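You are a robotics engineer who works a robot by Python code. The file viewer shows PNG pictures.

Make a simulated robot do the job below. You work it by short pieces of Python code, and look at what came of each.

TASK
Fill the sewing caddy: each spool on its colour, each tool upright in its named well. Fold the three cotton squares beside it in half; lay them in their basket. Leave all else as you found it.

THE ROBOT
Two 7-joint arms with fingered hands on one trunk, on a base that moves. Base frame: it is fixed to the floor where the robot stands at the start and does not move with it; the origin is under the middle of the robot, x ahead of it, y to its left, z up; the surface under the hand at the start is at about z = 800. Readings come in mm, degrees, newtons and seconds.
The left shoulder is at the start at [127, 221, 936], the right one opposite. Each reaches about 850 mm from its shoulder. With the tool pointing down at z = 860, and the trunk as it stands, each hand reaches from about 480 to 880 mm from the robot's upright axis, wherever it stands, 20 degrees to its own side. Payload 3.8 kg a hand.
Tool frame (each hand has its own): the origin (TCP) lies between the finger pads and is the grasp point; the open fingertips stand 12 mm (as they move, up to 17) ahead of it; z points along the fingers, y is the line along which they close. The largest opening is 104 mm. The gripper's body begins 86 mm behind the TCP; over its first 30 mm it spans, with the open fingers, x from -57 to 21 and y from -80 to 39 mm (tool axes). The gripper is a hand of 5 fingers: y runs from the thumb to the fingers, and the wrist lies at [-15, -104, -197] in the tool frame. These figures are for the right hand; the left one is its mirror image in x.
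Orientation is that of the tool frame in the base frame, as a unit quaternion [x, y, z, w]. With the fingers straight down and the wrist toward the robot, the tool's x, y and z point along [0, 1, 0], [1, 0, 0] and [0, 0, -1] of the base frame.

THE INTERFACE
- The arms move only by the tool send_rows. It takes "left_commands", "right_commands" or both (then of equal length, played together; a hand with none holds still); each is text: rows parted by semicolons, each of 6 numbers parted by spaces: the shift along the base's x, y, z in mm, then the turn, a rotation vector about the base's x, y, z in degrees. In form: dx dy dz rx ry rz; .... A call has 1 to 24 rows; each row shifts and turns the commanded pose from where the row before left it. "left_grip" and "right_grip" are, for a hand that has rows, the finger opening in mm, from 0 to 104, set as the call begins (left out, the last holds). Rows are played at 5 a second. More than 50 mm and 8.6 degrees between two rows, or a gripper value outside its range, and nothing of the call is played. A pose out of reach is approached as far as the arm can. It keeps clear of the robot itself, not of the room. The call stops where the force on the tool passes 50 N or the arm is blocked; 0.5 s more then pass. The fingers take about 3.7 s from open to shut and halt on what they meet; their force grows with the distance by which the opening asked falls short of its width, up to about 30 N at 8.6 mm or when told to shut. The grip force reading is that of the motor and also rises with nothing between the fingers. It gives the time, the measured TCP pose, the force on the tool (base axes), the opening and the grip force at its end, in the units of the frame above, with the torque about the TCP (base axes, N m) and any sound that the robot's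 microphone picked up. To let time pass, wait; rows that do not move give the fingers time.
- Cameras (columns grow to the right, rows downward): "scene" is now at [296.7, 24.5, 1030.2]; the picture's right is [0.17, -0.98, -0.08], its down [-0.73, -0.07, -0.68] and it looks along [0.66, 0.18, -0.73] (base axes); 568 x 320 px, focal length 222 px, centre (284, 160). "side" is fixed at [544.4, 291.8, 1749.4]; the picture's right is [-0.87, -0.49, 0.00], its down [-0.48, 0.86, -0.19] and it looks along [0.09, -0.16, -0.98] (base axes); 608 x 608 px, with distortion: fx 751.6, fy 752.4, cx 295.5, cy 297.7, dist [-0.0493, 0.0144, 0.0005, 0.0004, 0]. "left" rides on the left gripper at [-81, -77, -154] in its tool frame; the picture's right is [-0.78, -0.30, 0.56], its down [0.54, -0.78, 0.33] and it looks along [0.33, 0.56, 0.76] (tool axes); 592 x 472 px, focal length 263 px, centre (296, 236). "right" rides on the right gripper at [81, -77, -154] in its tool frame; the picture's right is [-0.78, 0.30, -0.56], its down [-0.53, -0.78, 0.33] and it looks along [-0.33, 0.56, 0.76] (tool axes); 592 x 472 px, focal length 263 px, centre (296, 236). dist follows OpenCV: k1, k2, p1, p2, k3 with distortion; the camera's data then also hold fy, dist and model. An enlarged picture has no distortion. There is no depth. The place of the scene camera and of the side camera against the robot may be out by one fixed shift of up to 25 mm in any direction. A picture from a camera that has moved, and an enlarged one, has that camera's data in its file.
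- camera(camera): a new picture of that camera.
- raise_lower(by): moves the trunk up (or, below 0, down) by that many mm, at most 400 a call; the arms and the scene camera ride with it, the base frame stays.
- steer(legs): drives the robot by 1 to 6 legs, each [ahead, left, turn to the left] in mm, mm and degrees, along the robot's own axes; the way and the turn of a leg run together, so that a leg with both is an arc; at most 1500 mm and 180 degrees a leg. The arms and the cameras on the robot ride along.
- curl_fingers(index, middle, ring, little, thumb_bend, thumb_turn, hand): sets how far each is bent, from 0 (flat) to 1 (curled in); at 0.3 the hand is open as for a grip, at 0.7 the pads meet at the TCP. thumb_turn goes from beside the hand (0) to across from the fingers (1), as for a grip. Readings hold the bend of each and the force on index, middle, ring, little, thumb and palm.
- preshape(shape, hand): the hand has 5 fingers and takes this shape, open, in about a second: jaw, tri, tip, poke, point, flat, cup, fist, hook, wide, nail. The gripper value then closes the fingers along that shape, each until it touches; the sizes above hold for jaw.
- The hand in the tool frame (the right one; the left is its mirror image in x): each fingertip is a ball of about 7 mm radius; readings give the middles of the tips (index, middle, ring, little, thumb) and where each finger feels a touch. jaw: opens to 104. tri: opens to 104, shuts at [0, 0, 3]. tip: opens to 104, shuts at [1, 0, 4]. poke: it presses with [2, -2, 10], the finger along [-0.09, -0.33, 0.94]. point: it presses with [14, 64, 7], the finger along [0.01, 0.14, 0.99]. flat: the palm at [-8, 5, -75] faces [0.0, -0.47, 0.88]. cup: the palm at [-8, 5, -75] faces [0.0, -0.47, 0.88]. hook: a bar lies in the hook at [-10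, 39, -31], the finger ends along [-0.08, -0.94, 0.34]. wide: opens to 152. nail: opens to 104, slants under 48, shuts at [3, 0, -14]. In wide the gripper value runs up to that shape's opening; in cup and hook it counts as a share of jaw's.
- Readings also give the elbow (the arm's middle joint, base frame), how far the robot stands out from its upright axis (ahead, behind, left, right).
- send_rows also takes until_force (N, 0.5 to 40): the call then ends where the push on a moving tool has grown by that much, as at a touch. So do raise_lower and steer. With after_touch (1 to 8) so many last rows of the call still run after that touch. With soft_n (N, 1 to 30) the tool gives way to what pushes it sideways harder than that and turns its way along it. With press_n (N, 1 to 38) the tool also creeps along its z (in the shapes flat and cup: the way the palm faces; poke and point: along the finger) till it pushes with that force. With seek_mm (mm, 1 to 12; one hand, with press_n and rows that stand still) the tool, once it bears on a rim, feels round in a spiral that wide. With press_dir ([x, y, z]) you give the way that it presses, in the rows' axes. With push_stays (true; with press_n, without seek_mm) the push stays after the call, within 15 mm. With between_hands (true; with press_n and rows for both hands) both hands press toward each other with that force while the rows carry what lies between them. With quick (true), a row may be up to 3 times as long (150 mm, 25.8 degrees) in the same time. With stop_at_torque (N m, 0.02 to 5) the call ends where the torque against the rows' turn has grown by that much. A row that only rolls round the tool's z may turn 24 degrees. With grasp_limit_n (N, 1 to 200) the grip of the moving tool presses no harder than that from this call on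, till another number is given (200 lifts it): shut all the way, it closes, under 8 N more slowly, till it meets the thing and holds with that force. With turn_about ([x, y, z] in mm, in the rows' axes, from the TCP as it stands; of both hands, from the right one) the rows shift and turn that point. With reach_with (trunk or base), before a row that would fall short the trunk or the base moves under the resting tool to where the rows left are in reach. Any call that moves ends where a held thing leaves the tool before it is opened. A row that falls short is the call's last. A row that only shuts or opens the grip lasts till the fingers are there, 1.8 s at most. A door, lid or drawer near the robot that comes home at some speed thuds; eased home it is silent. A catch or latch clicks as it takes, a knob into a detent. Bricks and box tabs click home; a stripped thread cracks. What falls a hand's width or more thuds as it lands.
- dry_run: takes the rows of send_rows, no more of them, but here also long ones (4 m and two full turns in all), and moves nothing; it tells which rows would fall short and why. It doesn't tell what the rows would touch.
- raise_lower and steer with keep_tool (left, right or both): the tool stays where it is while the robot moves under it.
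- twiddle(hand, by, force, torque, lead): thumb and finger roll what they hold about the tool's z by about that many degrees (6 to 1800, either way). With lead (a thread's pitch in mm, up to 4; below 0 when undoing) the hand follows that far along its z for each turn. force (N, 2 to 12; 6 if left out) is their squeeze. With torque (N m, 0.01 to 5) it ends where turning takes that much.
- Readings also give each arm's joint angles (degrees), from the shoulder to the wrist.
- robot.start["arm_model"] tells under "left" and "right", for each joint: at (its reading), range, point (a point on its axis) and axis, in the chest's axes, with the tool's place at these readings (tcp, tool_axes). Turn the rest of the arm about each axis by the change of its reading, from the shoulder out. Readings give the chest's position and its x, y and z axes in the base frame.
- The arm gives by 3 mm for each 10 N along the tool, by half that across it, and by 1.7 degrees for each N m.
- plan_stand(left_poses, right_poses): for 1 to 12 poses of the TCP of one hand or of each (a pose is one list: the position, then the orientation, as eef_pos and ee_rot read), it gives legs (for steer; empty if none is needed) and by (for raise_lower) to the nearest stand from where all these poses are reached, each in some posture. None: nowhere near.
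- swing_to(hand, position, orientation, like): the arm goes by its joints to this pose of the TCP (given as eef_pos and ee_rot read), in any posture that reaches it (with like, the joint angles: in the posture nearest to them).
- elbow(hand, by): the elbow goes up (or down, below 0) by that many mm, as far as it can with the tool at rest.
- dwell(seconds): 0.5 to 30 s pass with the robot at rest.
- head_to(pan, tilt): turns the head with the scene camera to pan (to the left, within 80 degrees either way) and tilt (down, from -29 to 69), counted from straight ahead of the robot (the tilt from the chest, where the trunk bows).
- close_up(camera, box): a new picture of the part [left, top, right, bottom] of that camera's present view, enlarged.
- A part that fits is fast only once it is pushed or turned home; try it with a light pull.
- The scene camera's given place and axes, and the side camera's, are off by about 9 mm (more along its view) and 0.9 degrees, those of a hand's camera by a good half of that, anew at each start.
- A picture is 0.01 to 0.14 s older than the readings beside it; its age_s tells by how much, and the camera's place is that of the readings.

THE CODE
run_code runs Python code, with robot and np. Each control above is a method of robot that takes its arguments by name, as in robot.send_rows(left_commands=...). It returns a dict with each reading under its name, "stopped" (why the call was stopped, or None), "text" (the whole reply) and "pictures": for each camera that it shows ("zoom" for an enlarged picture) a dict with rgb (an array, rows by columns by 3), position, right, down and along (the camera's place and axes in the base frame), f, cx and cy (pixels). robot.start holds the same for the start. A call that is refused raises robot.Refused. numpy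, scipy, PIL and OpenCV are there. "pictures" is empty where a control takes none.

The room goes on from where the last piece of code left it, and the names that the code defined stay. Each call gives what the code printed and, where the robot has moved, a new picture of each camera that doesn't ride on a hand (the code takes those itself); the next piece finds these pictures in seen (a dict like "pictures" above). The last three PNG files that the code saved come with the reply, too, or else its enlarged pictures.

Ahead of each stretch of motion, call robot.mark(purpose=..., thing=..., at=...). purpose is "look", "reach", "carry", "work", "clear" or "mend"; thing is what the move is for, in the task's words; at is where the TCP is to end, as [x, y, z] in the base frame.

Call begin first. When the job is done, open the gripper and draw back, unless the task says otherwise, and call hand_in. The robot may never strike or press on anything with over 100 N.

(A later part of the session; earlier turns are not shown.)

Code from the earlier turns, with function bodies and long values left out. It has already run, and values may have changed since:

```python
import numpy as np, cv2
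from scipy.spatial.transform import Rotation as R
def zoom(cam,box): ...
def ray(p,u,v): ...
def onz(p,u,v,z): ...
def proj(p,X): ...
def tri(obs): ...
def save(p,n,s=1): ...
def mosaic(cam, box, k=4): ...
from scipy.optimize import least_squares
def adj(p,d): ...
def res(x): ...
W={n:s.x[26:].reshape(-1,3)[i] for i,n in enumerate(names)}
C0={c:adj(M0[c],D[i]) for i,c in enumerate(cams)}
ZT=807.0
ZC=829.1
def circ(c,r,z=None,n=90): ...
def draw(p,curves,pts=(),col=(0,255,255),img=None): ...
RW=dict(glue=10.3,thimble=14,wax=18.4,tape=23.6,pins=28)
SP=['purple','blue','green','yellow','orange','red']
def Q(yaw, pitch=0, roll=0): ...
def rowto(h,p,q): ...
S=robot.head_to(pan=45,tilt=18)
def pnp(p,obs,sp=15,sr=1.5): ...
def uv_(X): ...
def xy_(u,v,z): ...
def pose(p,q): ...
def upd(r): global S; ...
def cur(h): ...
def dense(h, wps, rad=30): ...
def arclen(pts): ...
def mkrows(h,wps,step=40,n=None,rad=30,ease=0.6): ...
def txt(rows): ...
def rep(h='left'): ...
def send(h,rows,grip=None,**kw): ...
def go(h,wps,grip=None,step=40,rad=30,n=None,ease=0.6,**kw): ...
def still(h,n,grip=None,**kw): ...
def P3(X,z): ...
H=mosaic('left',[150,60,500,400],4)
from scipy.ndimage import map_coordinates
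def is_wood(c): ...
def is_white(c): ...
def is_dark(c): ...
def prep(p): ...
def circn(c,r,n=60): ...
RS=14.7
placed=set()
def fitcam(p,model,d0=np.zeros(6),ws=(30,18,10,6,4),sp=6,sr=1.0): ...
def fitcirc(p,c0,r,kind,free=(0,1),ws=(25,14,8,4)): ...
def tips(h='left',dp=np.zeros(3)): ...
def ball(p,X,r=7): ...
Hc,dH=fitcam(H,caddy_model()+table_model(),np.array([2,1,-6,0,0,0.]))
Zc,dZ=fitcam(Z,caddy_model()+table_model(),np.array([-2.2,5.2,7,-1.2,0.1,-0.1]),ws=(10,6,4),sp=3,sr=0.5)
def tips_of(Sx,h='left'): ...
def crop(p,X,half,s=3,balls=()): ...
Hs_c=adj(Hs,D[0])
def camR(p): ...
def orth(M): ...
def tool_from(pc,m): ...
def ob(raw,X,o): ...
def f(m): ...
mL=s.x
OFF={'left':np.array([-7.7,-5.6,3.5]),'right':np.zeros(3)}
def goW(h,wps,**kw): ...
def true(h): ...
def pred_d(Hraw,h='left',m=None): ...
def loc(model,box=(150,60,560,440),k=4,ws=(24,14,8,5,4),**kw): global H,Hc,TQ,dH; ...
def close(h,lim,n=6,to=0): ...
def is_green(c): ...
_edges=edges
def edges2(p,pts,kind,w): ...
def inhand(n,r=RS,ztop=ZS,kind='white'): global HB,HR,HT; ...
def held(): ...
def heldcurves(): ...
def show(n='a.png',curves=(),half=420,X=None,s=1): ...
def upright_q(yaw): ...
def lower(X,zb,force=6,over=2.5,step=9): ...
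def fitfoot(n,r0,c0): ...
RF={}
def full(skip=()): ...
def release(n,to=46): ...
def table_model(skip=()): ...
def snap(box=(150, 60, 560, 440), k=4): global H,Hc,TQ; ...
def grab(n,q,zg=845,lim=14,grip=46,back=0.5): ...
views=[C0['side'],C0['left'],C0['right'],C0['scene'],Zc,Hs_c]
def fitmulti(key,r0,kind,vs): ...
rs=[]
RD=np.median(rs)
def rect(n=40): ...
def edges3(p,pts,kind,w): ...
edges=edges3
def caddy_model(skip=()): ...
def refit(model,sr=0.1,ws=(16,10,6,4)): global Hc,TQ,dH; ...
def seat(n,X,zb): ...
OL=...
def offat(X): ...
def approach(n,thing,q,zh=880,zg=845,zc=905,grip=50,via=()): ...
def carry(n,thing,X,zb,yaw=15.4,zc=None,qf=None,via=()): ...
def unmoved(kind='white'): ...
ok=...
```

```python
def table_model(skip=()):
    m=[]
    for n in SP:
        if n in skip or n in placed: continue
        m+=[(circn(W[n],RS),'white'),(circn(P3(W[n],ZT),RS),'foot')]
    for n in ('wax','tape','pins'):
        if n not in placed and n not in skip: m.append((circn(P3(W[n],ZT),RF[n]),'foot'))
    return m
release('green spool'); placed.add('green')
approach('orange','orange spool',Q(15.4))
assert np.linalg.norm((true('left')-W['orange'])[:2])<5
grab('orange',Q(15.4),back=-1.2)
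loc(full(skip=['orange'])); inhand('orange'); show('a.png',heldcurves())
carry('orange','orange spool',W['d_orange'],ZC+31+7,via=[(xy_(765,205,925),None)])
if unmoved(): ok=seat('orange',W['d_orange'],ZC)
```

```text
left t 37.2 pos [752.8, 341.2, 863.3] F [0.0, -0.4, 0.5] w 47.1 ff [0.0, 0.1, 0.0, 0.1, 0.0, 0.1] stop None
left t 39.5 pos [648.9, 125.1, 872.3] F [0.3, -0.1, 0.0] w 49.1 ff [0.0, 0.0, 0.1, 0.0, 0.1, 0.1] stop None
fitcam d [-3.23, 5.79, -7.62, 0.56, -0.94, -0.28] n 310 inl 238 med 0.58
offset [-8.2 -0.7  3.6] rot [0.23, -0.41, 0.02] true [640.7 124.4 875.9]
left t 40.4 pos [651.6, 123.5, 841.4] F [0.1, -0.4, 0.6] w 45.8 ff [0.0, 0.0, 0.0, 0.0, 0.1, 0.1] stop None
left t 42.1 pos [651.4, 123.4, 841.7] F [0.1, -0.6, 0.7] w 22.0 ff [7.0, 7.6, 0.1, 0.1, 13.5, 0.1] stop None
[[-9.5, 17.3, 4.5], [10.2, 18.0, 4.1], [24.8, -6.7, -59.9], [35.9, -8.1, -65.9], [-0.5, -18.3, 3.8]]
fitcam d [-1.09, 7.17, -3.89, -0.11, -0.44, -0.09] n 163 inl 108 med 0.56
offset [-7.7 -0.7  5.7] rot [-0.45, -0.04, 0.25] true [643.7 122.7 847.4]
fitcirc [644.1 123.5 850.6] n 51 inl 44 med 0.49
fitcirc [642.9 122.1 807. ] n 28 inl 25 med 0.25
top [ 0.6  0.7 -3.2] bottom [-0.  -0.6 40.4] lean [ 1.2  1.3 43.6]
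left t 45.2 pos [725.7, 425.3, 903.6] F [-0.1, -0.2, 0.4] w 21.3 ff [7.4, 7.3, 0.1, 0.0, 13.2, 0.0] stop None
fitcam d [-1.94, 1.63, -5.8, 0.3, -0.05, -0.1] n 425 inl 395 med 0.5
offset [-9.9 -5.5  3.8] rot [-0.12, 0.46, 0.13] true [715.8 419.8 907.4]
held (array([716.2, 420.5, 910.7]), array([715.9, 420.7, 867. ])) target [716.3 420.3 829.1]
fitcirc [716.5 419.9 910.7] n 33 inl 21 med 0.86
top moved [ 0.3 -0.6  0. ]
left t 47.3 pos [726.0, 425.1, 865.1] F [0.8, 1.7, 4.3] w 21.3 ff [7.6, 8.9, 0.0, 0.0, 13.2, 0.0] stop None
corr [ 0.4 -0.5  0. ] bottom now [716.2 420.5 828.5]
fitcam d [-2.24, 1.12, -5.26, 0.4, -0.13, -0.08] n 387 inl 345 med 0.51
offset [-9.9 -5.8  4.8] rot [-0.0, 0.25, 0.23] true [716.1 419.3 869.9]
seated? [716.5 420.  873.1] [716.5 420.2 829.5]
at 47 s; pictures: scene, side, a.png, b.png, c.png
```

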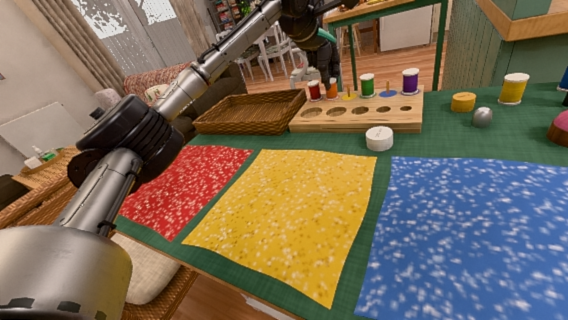

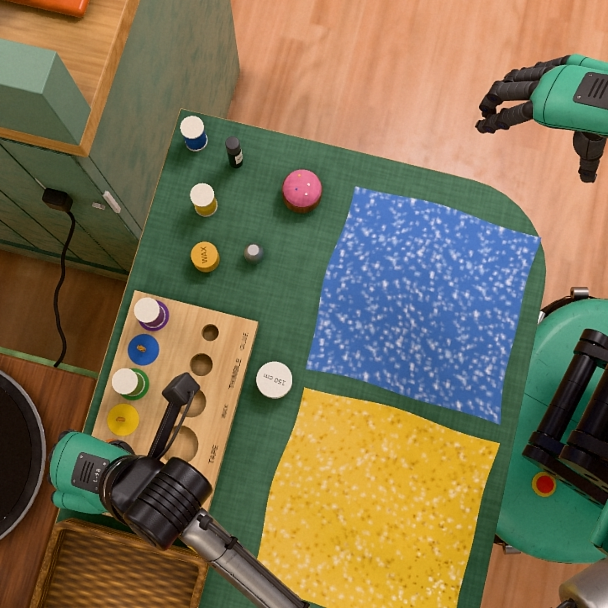

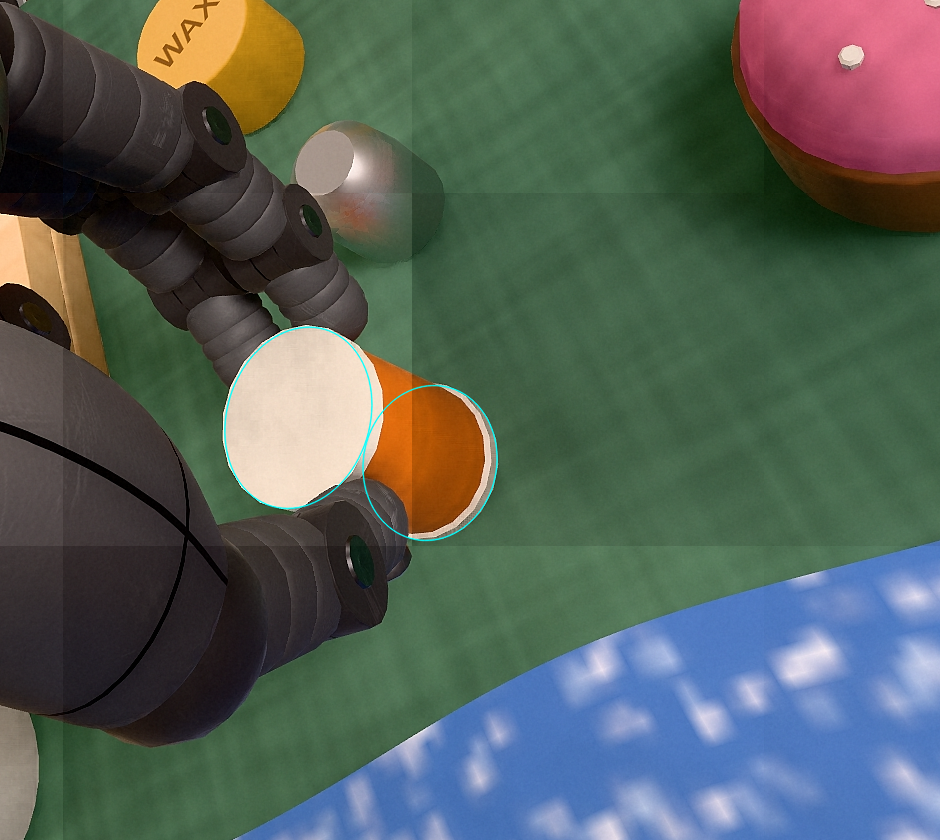

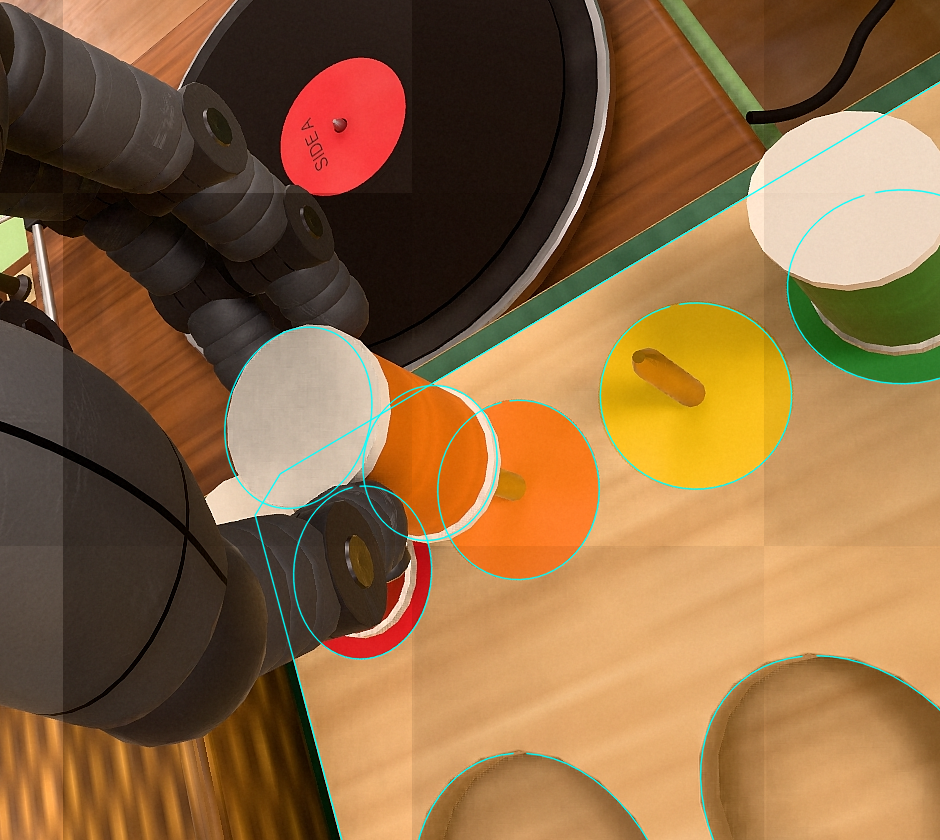

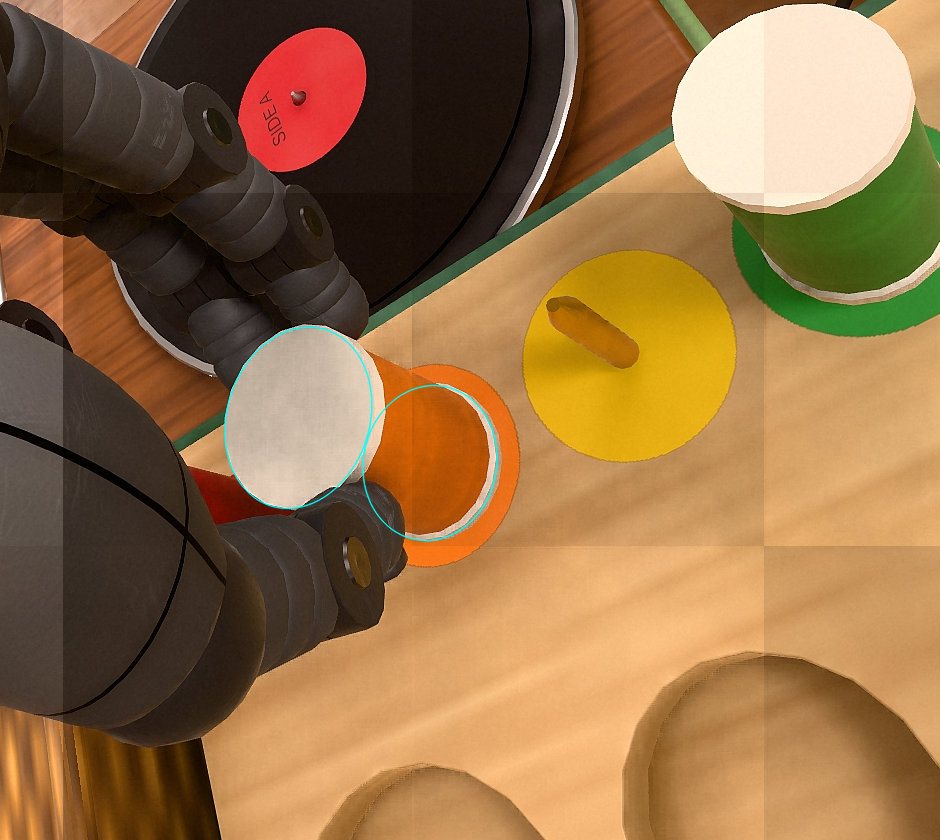

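```python
release('orange spool'); placed.add('orange')
approach('yellow','yellow spool',Q(0))
assert np.linalg.norm((true('left')-W['yellow'])[:2])<5
grab('yellow',Q(0),back=-0.5)
loc(full(skip=['yellow'])); inhand('yellow'); show('a.png',heldcurves())
carry('yellow','yellow spool',W['d_yellow'],ZC+31+7,zc=926)
if unmoved(): ok=seat('yellow',W['d_yellow'],ZC)
```

```text
left t 49.8 pos [726.4, 425.4, 864.9] F [0.0, -0.6, 0.4] w 45.1 ff [0.1, 0.0, 0.0, 0.1, 0.0, 0.0] stop None
left t 52.7 pos [794.0, 95.8, 874.2] F [0.2, -0.2, 0.8] w 48.4 ff [0.1, 0.0, 0.1, 0.2, 0.0, 0.1] stop None
fitcam d [-4.04, 3.57, -8.33, 0.47, -1.1, -0.27] n 284 inl 225 med 0.63
offset [-10.6  -0.9   3.3] rot [0.25, -0.58, 0.05] true [783.4  94.9 877.5]
left t 53.5 pos [795.8, 97.8, 841.4] F [-0.1, -0.1, 0.4] w 45.3 ff [0.0, 0.0, 0.1, 0.0, 0.1, 0.0] stop None
left t 55.2 pos [795.5, 97.6, 841.9] F [0.1, 0.0, 0.6] w 21.6 ff [6.3, 5.8, 0.1, 0.1, 13.0, 0.0] stop None
[[-8.8, 14.9, 3.8], [8.8, 14.8, 3.7], [24.8, -6.8, -59.9], [36.4, -7.3, -66.8], [0.2, -20.9, 3.2]]
fitcam d [-1.42, 2.87, -7.33, 0.6, -0.68, -0.07] n 171 inl 145 med 0.49
offset [-9.5 -1.   3.7] rot [0.41, -0.14, 0.25] true [786.   96.6 845.6]
fitcirc [783.8  96.1 850.6] n 52 inl 46 med 0.46
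fitcirc [783.7  95.9 807. ] n 29 inl 26 med 0.41
top [-0.5 -2.2 -5. ] bottom [-1.  -2.7 38.6] lean [ 0.1  0.2 43.6]
left t 58.1 pos [739.9, 384.8, 901.4] F [0.0, -0.2, 0.0] w 20.7 ff [6.2, 6.6, 0.0, 0.0, 12.8, 0.0] stop None
fitcam d [-1.91, 1.94, -6.18, 0.29, 0.01, -0.06] n 459 inl 418 med 0.5
offset [-9.9 -5.   3.7] rot [-0.01, 0.41, 0.22] true [730.  379.8 905.1]
held (array([728. , 378.7, 910.2]), array([727.4, 378.4, 866.6])) target [727.8 378.6 829.1]
fitcirc [728.2 378.6 910.2] n 42 inl 30 med 0.44
top moved [ 0.2 -0.1  0. ]
left t 60.2 pos [739.2, 385.7, 865.0] F [0.1, 0.2, 4.1] w 20.7 ff [6.5, 7.1, 0.1, 0.1, 13.3, 0.0] stop None
corr [0.4 0.2 0. ] bottom now [726.7 379.3 830.2]
fitcam d [-2.19, 1.69, -5.57, 0.32, -0.06, -0.04] n 383 inl 337 med 0.52
offset [-10.   -5.3   4.4] rot [-0.09, 0.39, 0.24] true [729.2 380.4 869.4]
seated? [727.2 379.3 874.4] [726.8 379.  830.8]
at 60 s; pictures: scene, side, a.png, b.png, c.png
```

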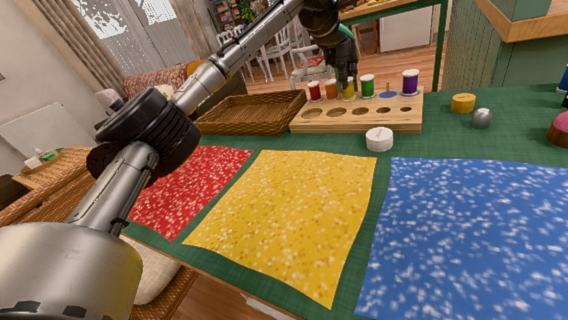

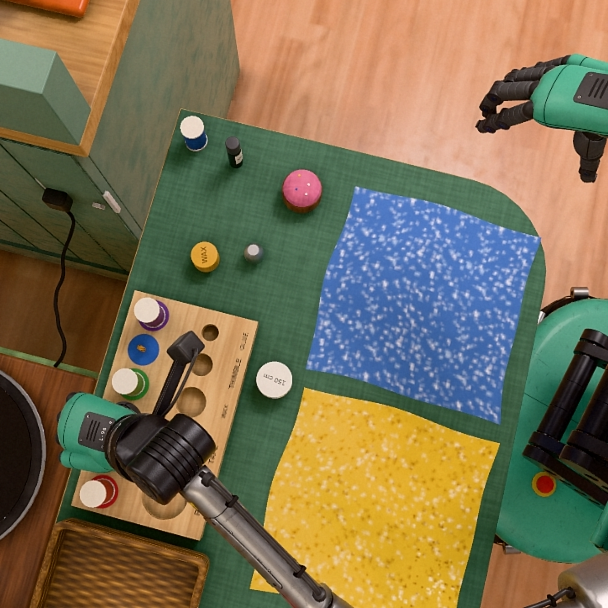

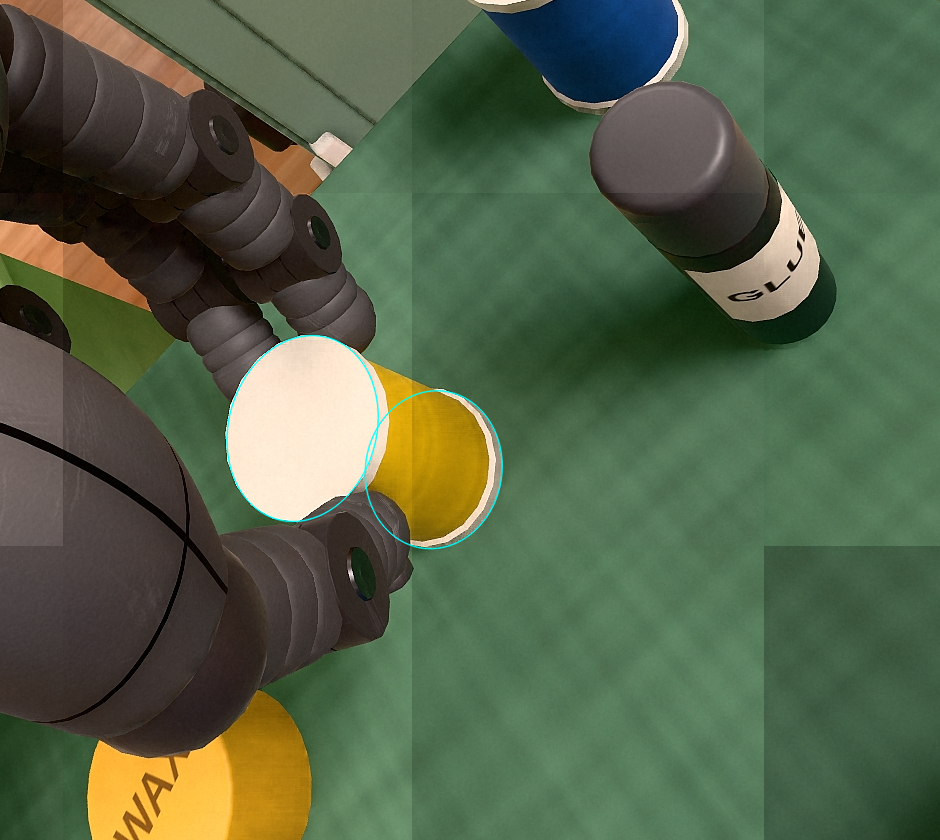

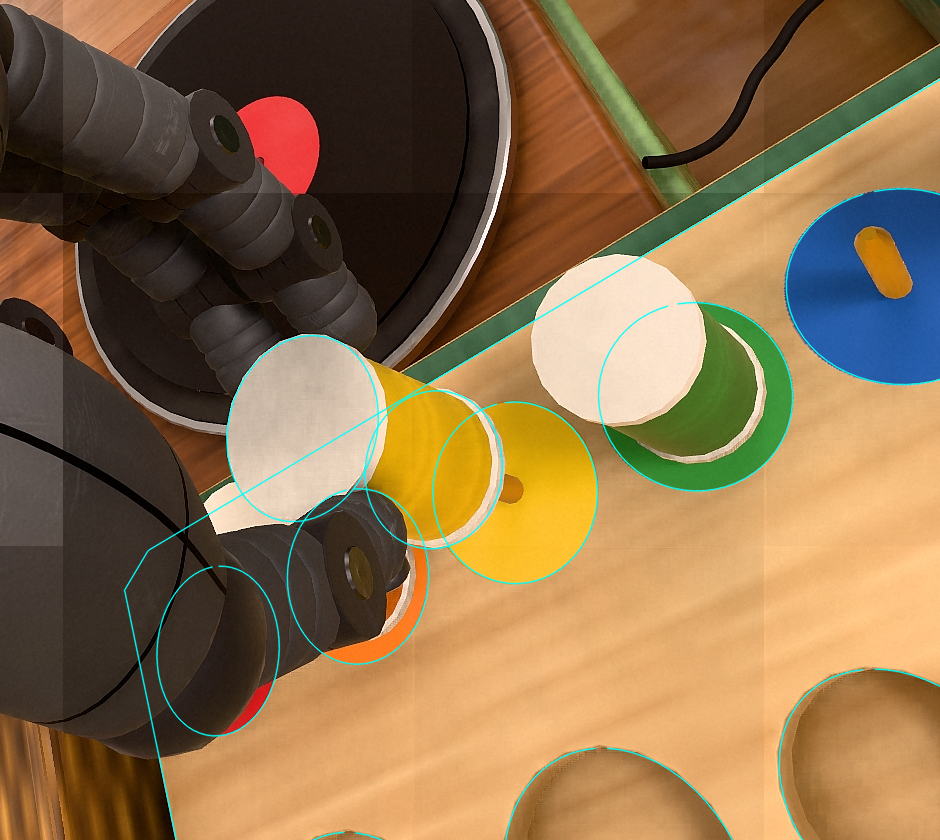

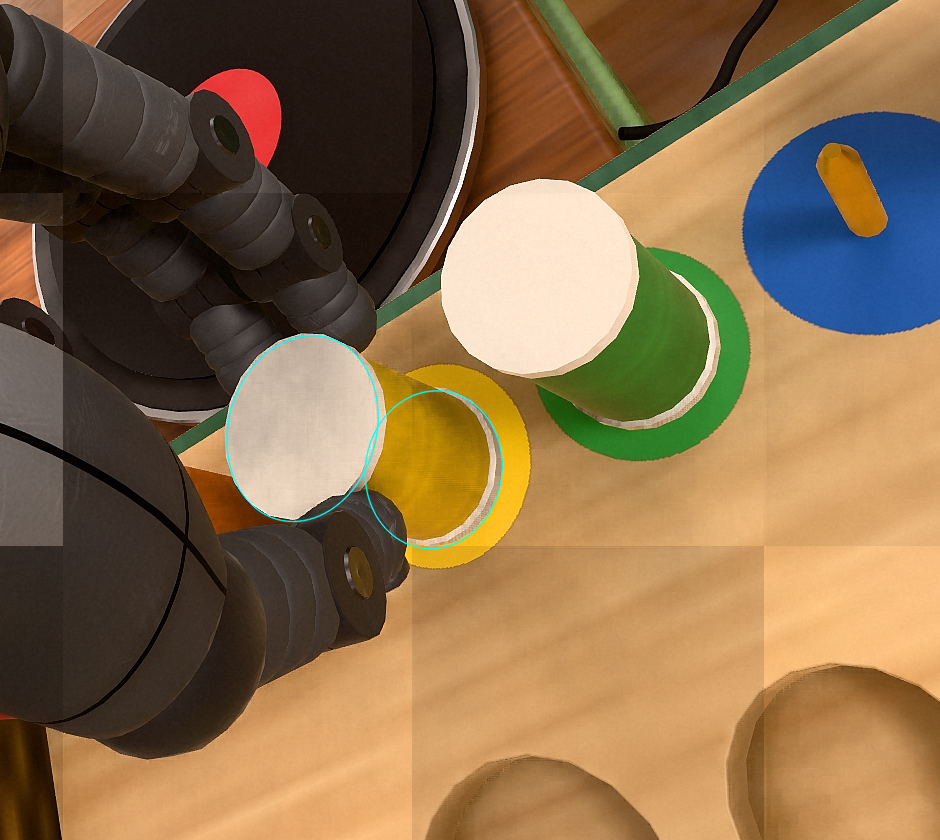

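```python
print(S['chest position'],S['chest axes'],S['trunk travel left (down, up)'])
o=offat(W['blue']); print(o)
for yaw,pit in [(-30,10),(-30,14),(-38,12),(-38,16),(-38,20)]:
    for z in (842,890,915):
        t=robot.dry_run(left_commands=rowto('left',P3(W['blue'],z)-o,Q(yaw,pit)))['text']; print(yaw,pit,z,t[:110].replace('\n',' '))
```

```text
[88.5, -0.2, 957.1] [[0.9128, 0.0001, -0.4084], [0.0, 1.0, 0.0002], [0.4084, -0.0001, 0.9128]] [-52.0, 404.0]
[-11.3  -0.1   3.1]
-30 10 842 left hand would fall short: row 1 (row 1: the arm is stretched; short by 16.0 mm and 2.0 degrees; the last pos
-30 10 890 left hand would fall short: row 1 (row 1: the arm is stretched; short by 31.0 mm and 4.0 degrees; no clear pos
-30 10 915 left hand would fall short: row 1 (row 1: the arm is stretched; short by 42.0 mm and 5.0 degrees; no clear pos
-30 14 842 every row is in reach left fingertips at the last pose, as now bent (base frame): [[862.0, 10.0, 835.0], [872.
-30 14 890 left hand would fall short: row 1 (row 1: the arm is stretched; short by 5.0 mm and 1.0 degrees; the last pose
-30 14 915 left hand would fall short: row 1 (row 1: the arm is stretched; short by 15.0 mm and 2.0 degrees; the last pos
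-38 12 842 left hand would fall short: row 1 (row 1: the arm is stretched; short by 24.0 mm and 3.0 degrees; the last pos
-38 12 890 left hand would fall short: row 1 (row 1: the arm is stretched; short by 36.0 mm and 5.0 degrees; no clear pos
-38 12 915 left hand would fall short: row 1 (row 1: the arm is stretched; short by 45.0 mm and 6.0 degrees; no clear pos
-38 16 842 every row is in reach left fingertips at the last pose, as now bent (base frame): [[860.0, 9.0, 836.0], [872.0
-38 16 890 left hand would fall short: row 1 (row 1: the arm is stretched; short by 12.0 mm and 2.0 degrees; the last pos
-38 16 915 left hand would fall short: row 1 (row 1: the arm is stretched; short by 23.0 mm and 3.0 degrees; no clear pos
-38 20 842 every row is in reach left fingertips at the last pose, as now bent (base frame): [[860.0, 9.0, 837.0], [872.0
-38 20 890 every row is in reach left fingertips at the last pose, as now bent (base frame): [[860.0, 9.0, 885.0], [872.0
-38 20 915 every row is in reach left fingertips at the last pose, as now bent (base frame): [[860.0, 9.0, 910.0], [872.0
at 60 s; pictures: scene, side
```

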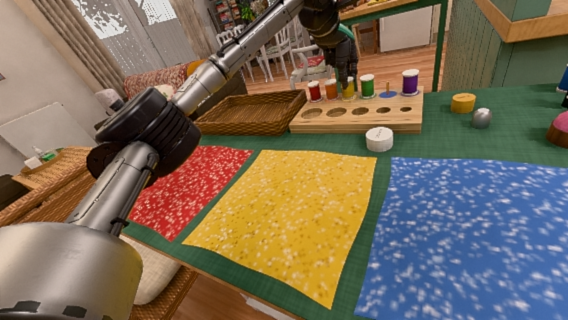

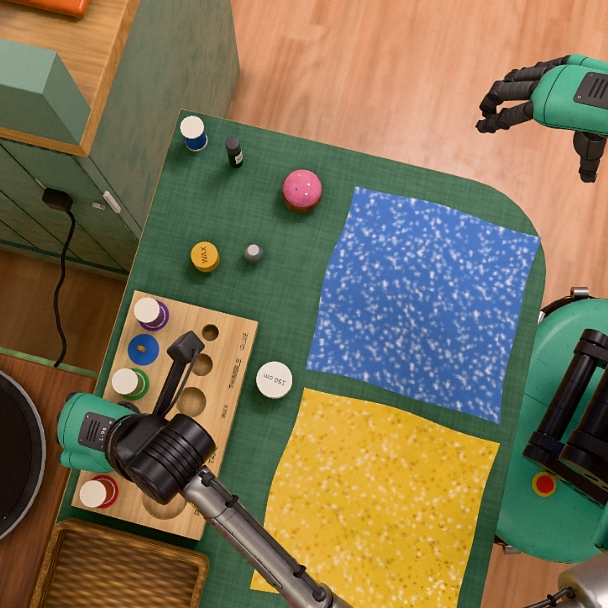

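```python
qb=Q(-36,16); gb=P3(W['blue'],841); fw=np.array([np.cos(np.radians(-36)),np.sin(np.radians(-36)),0]); gb=gb-fw*0.8
hb=gb-qb.apply([0,0,44]); print(hb)
for X in (gb,hb,hb+[-14,14,22]): print(robot.dry_run(left_commands=rowto('left',X-o,qb))['text'][:120])
print('glue top in tool frame',qb.inv().apply(W['glue']-gb))
```

```text
[830.8  34.  883.3]
every row is in reach
left fingertips at the last pose, as now bent (base frame): [[860.0, 10.0, 835.0], [871.0, 24.0, 8
every row is in reach
left fingertips at the last pose, as now bent (base frame): [[850.0, 17.0, 877.0], [861.0, 31.0, 8
every row is in reach
left fingertips at the last pose, as now bent (base frame): [[836.0, 31.0, 899.0], [847.0, 45.0, 8
glue top in tool frame [-36.  -38.1 -43.2]
at 60 s; pictures: scene, side
```

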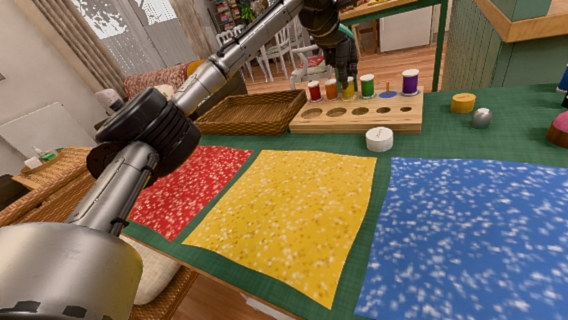

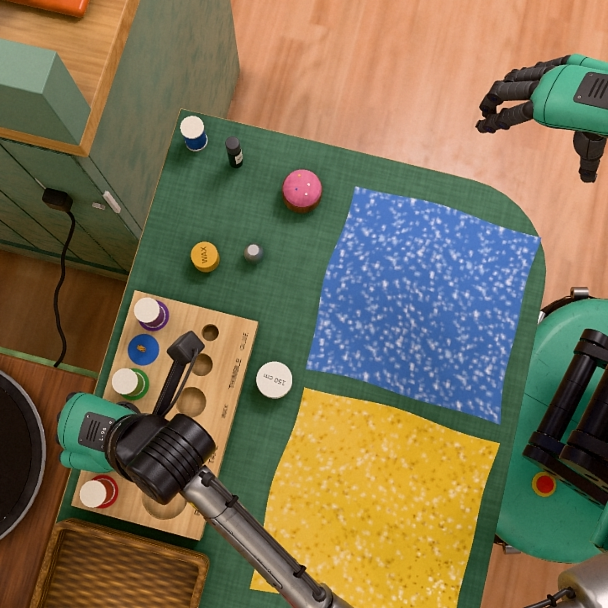

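```python
release('yellow spool'); placed.add('yellow')
p=true('left'); dl=OFF['left']-o
robot.mark(purpose='reach',thing='blue spool',at=list(gb-o))
rows=mkrows('left',[(P3(p,916)-OFF['left'],None),(np.array([785,170,916])-o,Q(-18,11)),(hb+[-10,16,22]-o,qb),(hb-o,qb)],rad=25)
t=robot.dry_run(left_commands=txt(rows))['text']; print(len(rows),t[:100]); assert t.startswith('every')
send('left',rows,52); OFF['left']=o.copy()
snap(); refit(full(),0.1,ws=(26,16,10,6,4))
show('a.png',[m[0] for m in full()]+[circ(W['glue'],8.2),circ(W['glue'],8.2,ZT)],half=560)
save(mosaic('right',[190,70,300,170],6),'b.png')
```

```text
left t 61.9 pos [739.7, 385.6, 862.0] F [-0.3, -0.2, 0.6] w 45.8 ff [0.1, 0.0, 0.0, 0.0, 0.1, 0.1] stop None
13 every row is in reach
left fingertips at the last pose, as now bent (base frame): [[861.0, 9.0, 884.
left t 65.0 pos [842.4, 33.4, 879.5] F [0.1, 0.2, -0.1] w 50.6 ff [0.0, 0.0, 0.0, 0.0, 0.0, 0.0] stop None
fitcam d [1.32, -2.94, -7.07, -0.2, -1.1, -0.23] n 77 inl 72 med 0.37
offset [-9.2 -1.1  2.2] rot [0.0, -0.57, -0.0] true [833.2  32.3 881.7]
at 65 s; pictures: scene, side, a.png, b.png
```

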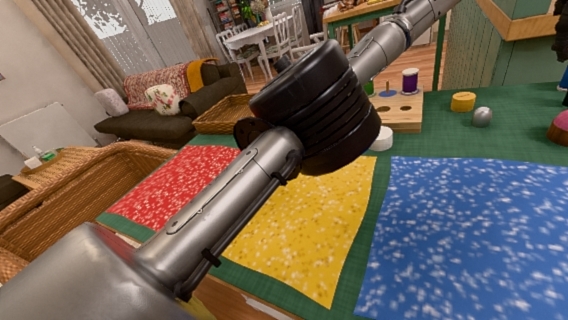

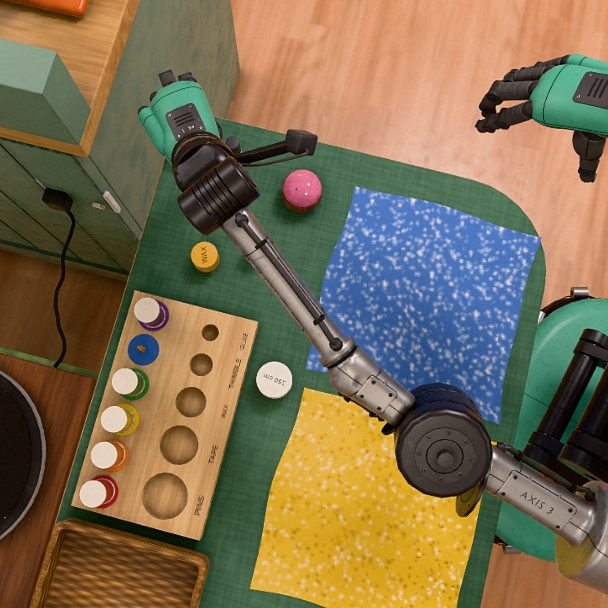

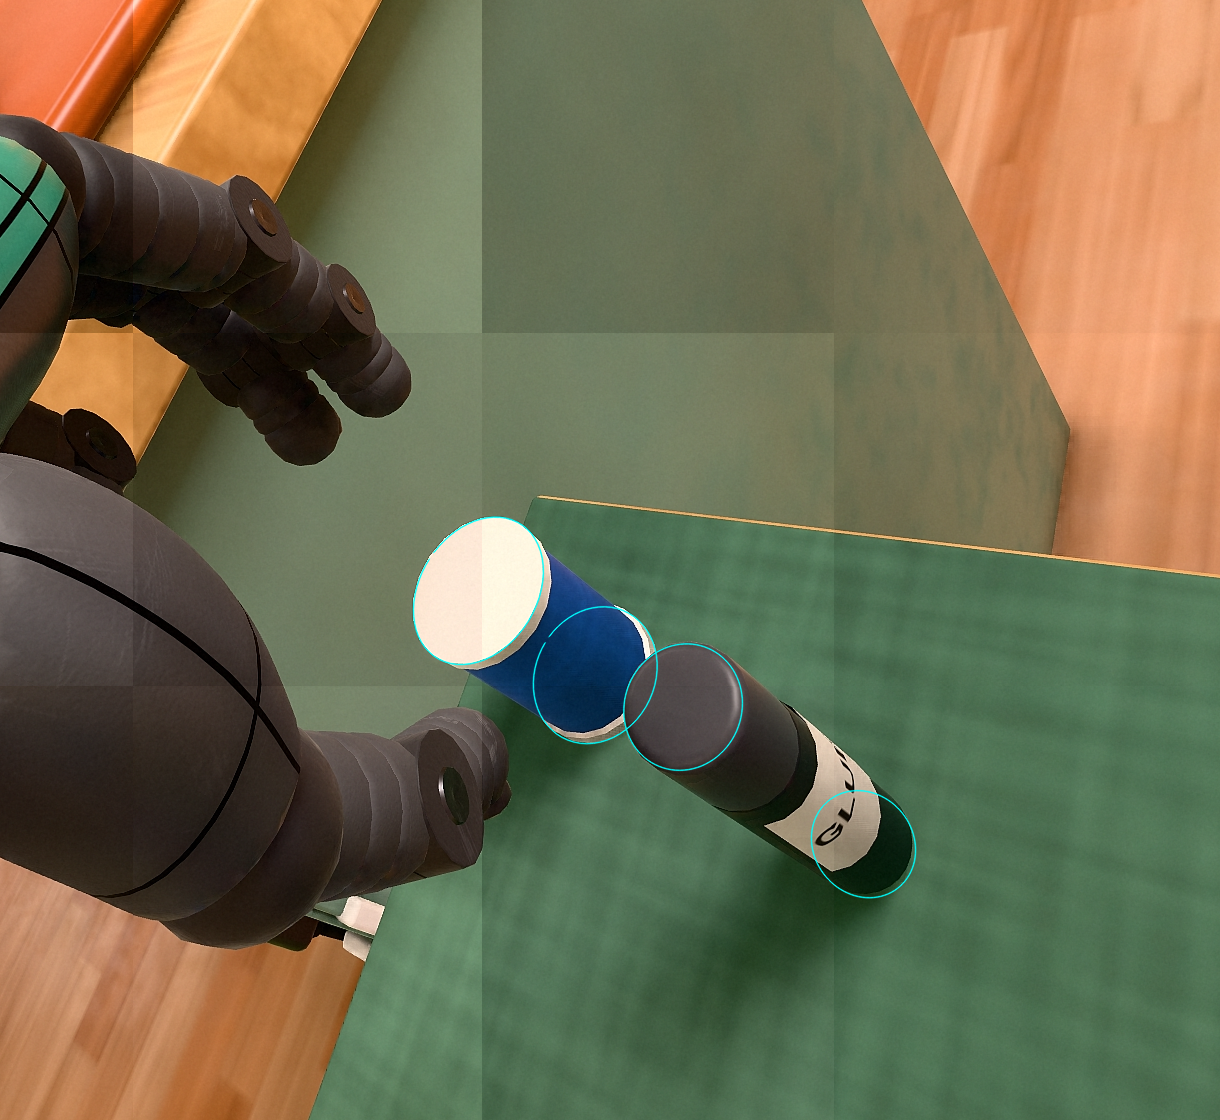

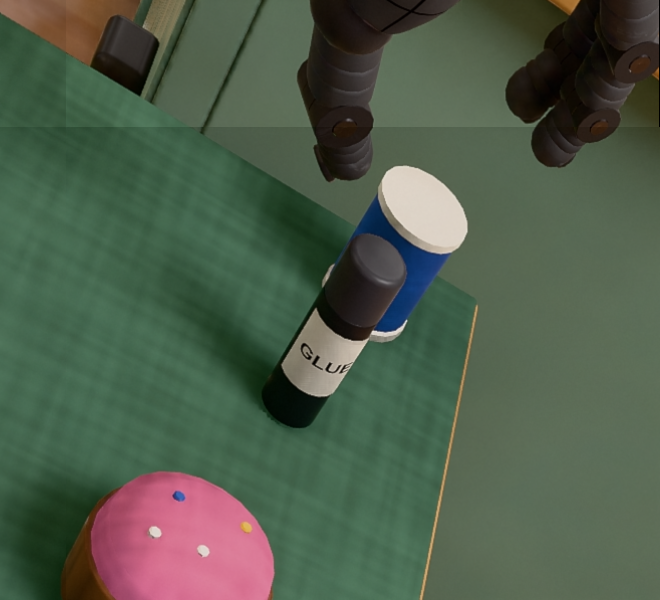

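```python
goW('left',[(gb-qb.apply([0,0,22]),qb),(gb,qb)],grip=48,step=20,rad=8); close('left',14,1); print(S['left_fingertips'],S.get('left_touch'))
snap(); TQ=R.from_rotvec(np.radians([0,-0.5,0]))*TQ
Hc=adj(H,pred_d(H)+[0,0,0,0,0,0])
# same small rotation as found just above, taken about the tool
e=R.from_rotvec(np.radians([0,-0.57,0])); pc=true('left'); Hc=dict(Hc,position=pc+e.apply(Hc['position']-pc),right=e.apply(Hc['right']),down=e.apply(Hc['down']),along=e.apply(Hc['along']))
TQ=e*cur('left')[1]
inhand('blue'); show('a.png',heldcurves()+[circ(W['glue'],8.2),circ(W['glue'],8.2,ZT)])
save(mosaic('right',[190,70,300,170],6),'b.png')
```

```text
left t 66.0 pos [849.9, 28.7, 839.0] F [-0.3, -0.1, 0.4] w 48.2 ff [0.0, 0.1, 0.0, 0.0, 0.1, 0.1] stop None
left t 67.9 pos [849.7, 28.8, 839.2] F [-0.6, -0.2, 0.8] w 21.1 ff [4.2, 6.0, 0.1, 0.0, 10.9, 0.1] stop None
[[-8.7, 15.9, 3.5], [8.7, 14.9, 4.5], [25.5, -6.5, -62.1], [36.4, -7.1, -67.5], [0.0, -21.8, 3.0]] [[-6.3, 11.4, 3.0], [5.8, 11.9, 2.5], None, None, [-1.0, -16.5, 4.1]]
fitcirc [835.9  28.2 850.6] n 50 inl 34 med 0.97
fitcirc [827.9  24.3 807. ] n 7 inl 7 med 0.52
top [-2.2 -1.2 -9.9] bottom [-10.3 -17.6  30.6] lean [ 8.   3.9 43.6]
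at 68 s; pictures: scene, side, a.png, b.png
```

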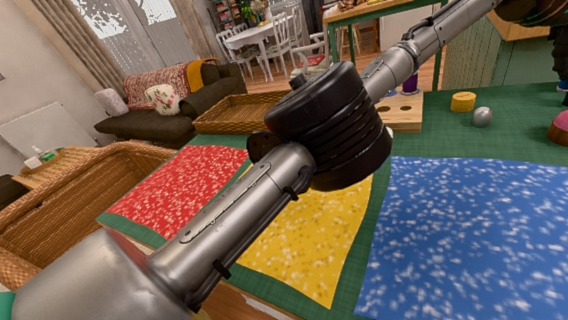

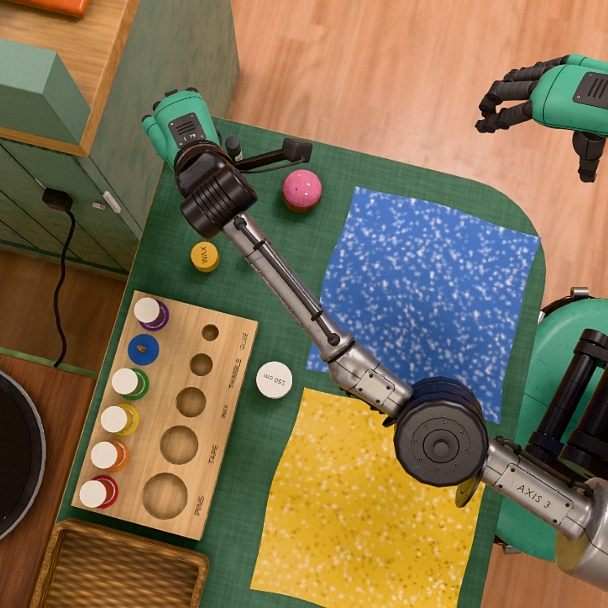

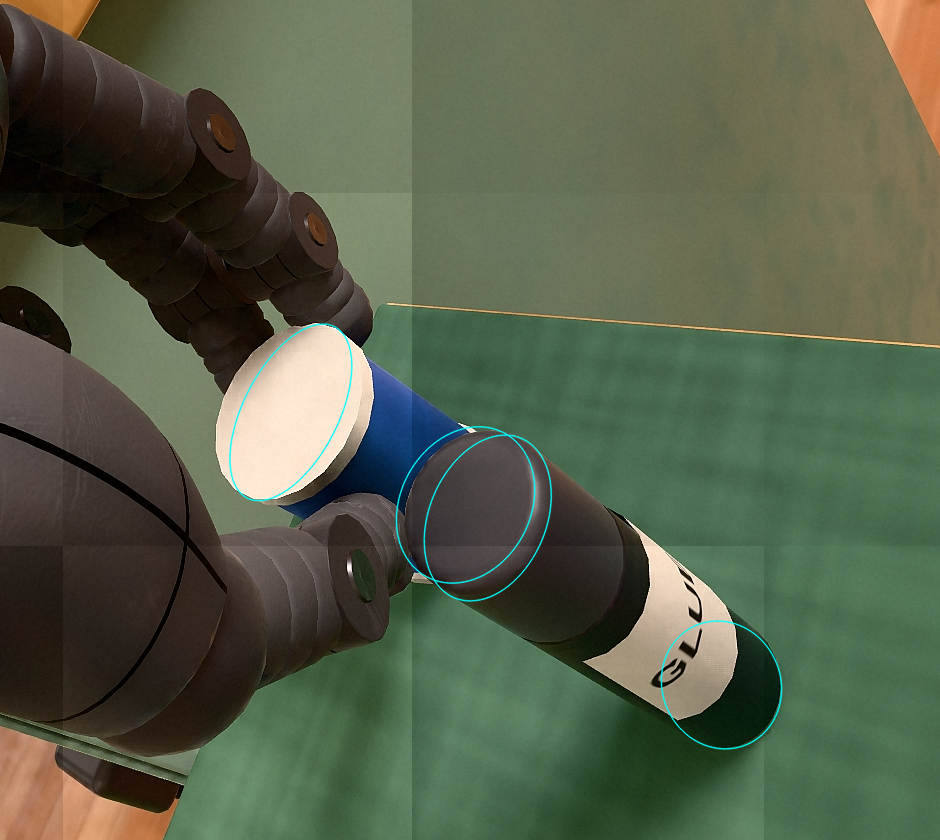

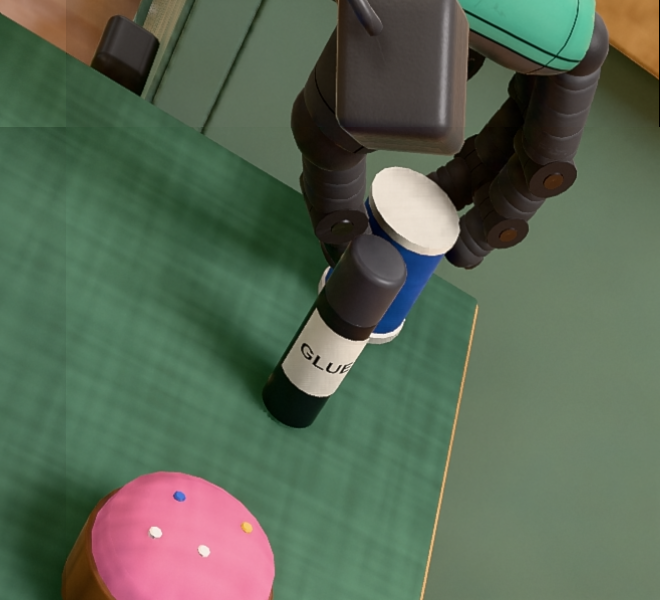

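```python
p=true('left'); t_=np.array([837.5,28.3,851.]); b_=np.array([840.3,26.7,807.5]); HT=TQ.inv().apply(t_-p); HB=TQ.inv().apply(b_-p); print(HT,HB)
q,err=upright_q(15.4); err=R.from_rotvec(np.radians([0.05,0.25,0.25])); X=W['d_blue']; tgt=P3(X,ZC+31+9)-(err*q).apply(HB); o2=offat(X); print(tgt,o2)
robot.mark(purpose='carry',thing='blue spool',at=list(tgt-o2-[0,0,40]))
o1=OFF['left']
rows=mkrows('left',[(hb+[-2,4,4]-o1,qb),(np.array([808,75,918])-o1,Q(-28,16)),(np.array([775,200,926])-o2,None),(P3(tgt,925)-o2,q),(tgt-o2,q)],rad=25)
rows=mkrows('left',[(hb+[-2,4,4]-o1,qb),(np.array([808,75,918])-o1,Q(-28,16)),(np.array([775,200,926])-o2,Q(-2,14)),(P3(tgt,925)-o2,q),(tgt-o2,q)],rad=25)
t=robot.dry_run(left_commands=txt(rows))['text']; print(len(rows),t[:100]); assert t.startswith('every')
send('left',rows); OFF['left']=o2.copy()
loc(full(skip=['blue'])); print(held(),X); show('a.png',heldcurves(),half=300,s=2)
```

```text
[ -1.2   0.  -10. ] [-1.1 -9.2 32.7]
[753.1 296.5 902.9] [-10.1  -4.    3.9]
11 every row is in reach
left fingertips at the last pose, as now bent (base frame): [[781.0, 295.0, 89
left t 70.5 pos [763.5, 300.1, 898.1] F [-0.2, -0.2, 0.3] w 21.6 ff [4.4, 6.1, 0.0, 0.1, 9.9, 0.1] stop None
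fitcam d [-2.08, 3.25, -4.28, 0.47, -0.65, 0.0] n 365 inl 317 med 0.49
offset [-10.3  -3.8   4.7] rot [0.06, -0.14, 0.26] true [753.2 296.3 902.8]
(array([751.6, 294.6, 912.6]), array([751.3, 294.6, 869. ])) [751.  294.8 829.1]
at 71 s; pictures: scene, side, a.png
```

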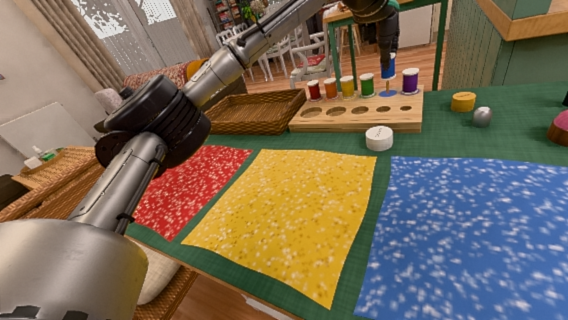

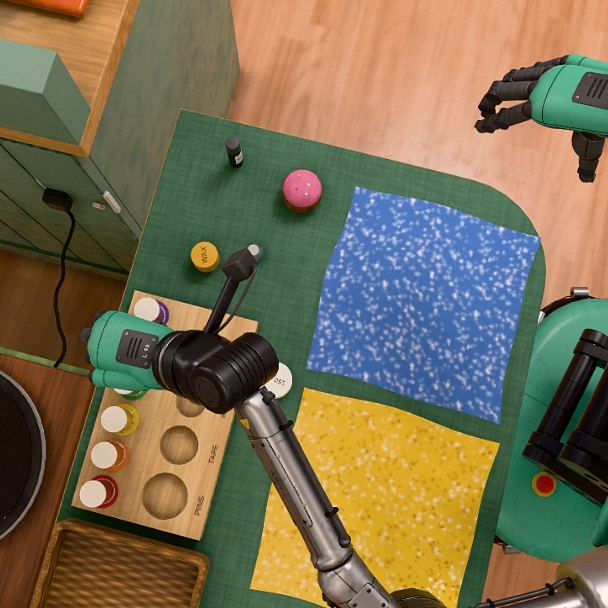

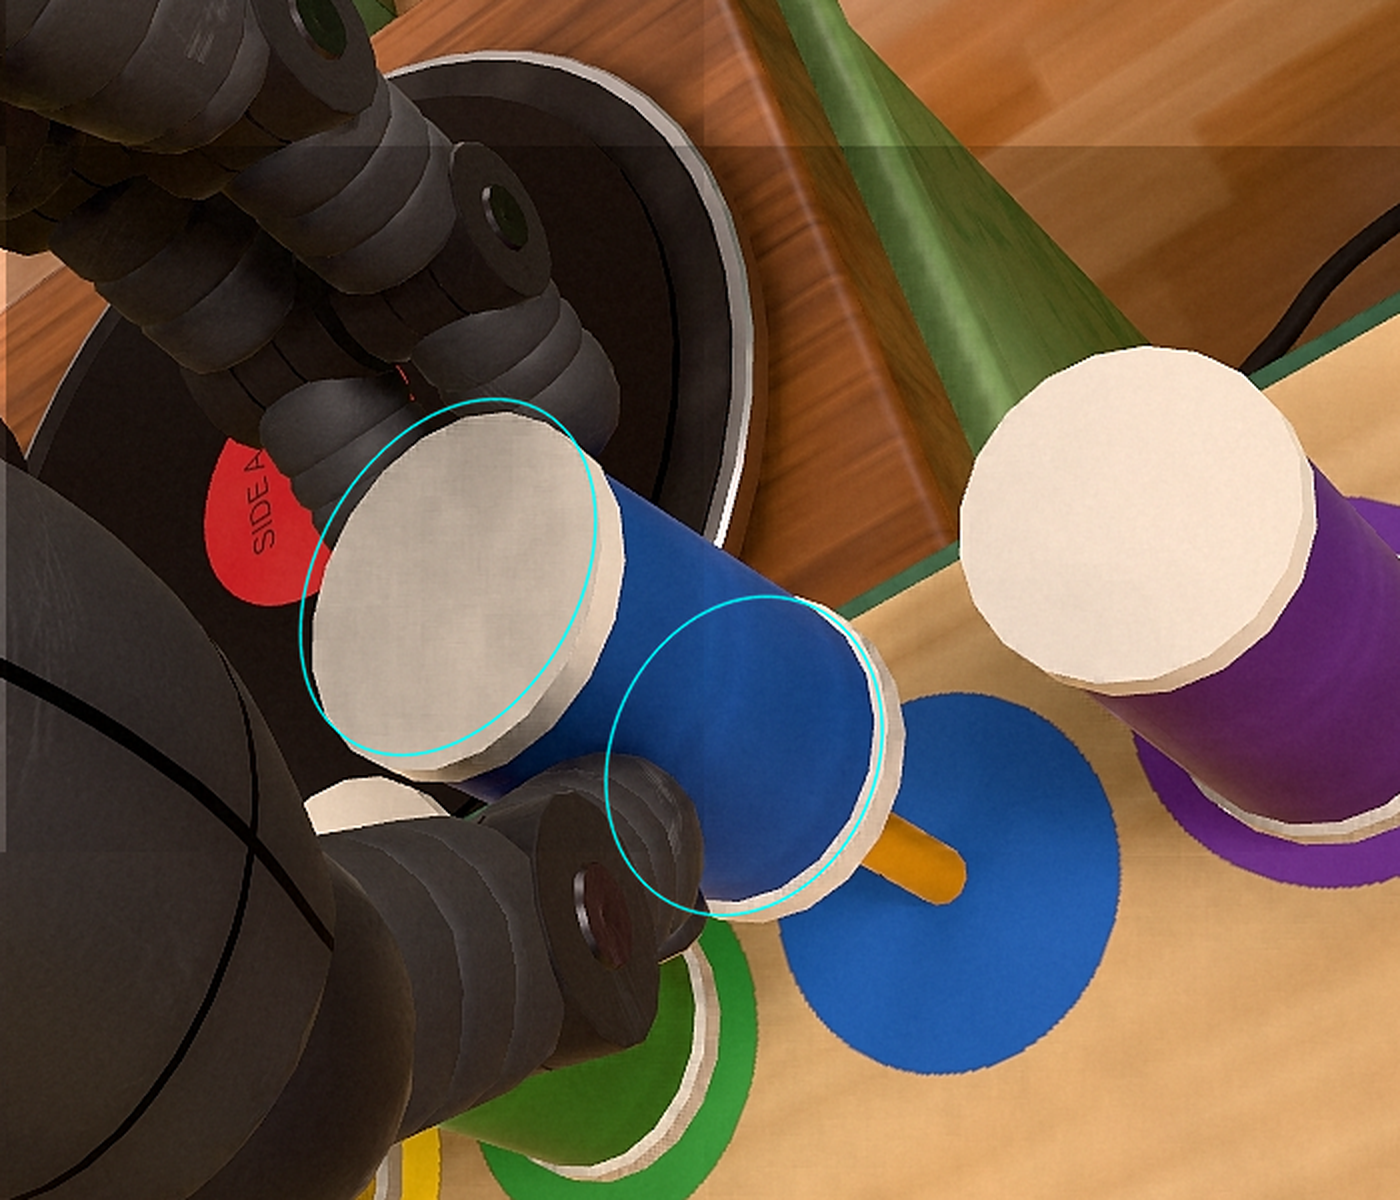

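```python
def scene_fit(box,k=6,d0=np.array([-1.4,4.5,4.6,-1.08,-0.1,0]),model=None):
    z=mosaic('scene',box,k); return fitcam(z,full() if model is None else model,d0,ws=(14,8,5,4),sp=3,sr=0.3)[0]
def cylfit(cs,t,b,r,h,kind='white',ws=(16,10,6,4)):
    ax=(t-b)/np.linalg.norm(t-b); x=np.r_[b,ax[:2]/ax[2]]; x0=x.copy(); c0=circn([0,0,0],r,72)
    def pts(x):
        a=np.r_[x[3:5],1]; a/=np.linalg.norm(a); rr=R.align_vectors([a],[[0,0,1]])[0]; c=rr.apply(c0); return x[:3]+a*h+c,x[:3]+c,c,a
    for w in ws:
        T,B,c,a=pts(x); dat=[]
        for p in cs:
            for j,Pn in enumerate((T,B)):
                i,N,E=_edges(p,Pn,kind,w); v=p['position']-Pn[i]; v-=np.outer(v@a,a); s=np.sum(v*c[i],1)/np.linalg.norm(v,axis=1)/r
                m=(s<-0.05) if j==0 else (s>0.15); dat.append((p,j,i[m],N[m],E[m]))
        def f(y):
            PP=pts(y); return np.r_[np.concatenate([np.sum((proj(p,PP[j][i])-E)*N,1) for p,j,i,N,E in dat]),(y[:3]-x0[:3])/3]
        s=least_squares(f,x,loss='cauchy',f_scale=max(1,w/5)); x=s.x
    print('cyl',x[:3],np.degrees(x[3:]),[len(d[2]) for d in dat],np.median(np.abs(s.fun)).round(2)); a=pts(x)[3]; return x[:3]+a*h,x[:3]
Zc2=scene_fit([280,30,450,140])
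t,b=cylfit([Hc,Zc2],*held(),RS,43.6); p=true('left'); HT=TQ.inv().apply(t-p); HB=TQ.inv().apply(b-p)
show('a.png',heldcurves(),half=250,s=1.5); save(draw(Zc2,heldcurves()),'b.png')
```

```text
fitcam d [-1.46, 4.71, 7.79, -1.15, 0.21, -0.06] n 663 inl 651 med 0.02
cyl [750.1 292.8 867.4] [2.3 3.8] [20, 27, 12, 5] 0.45
at 71 s; pictures: a.png, b.png
```

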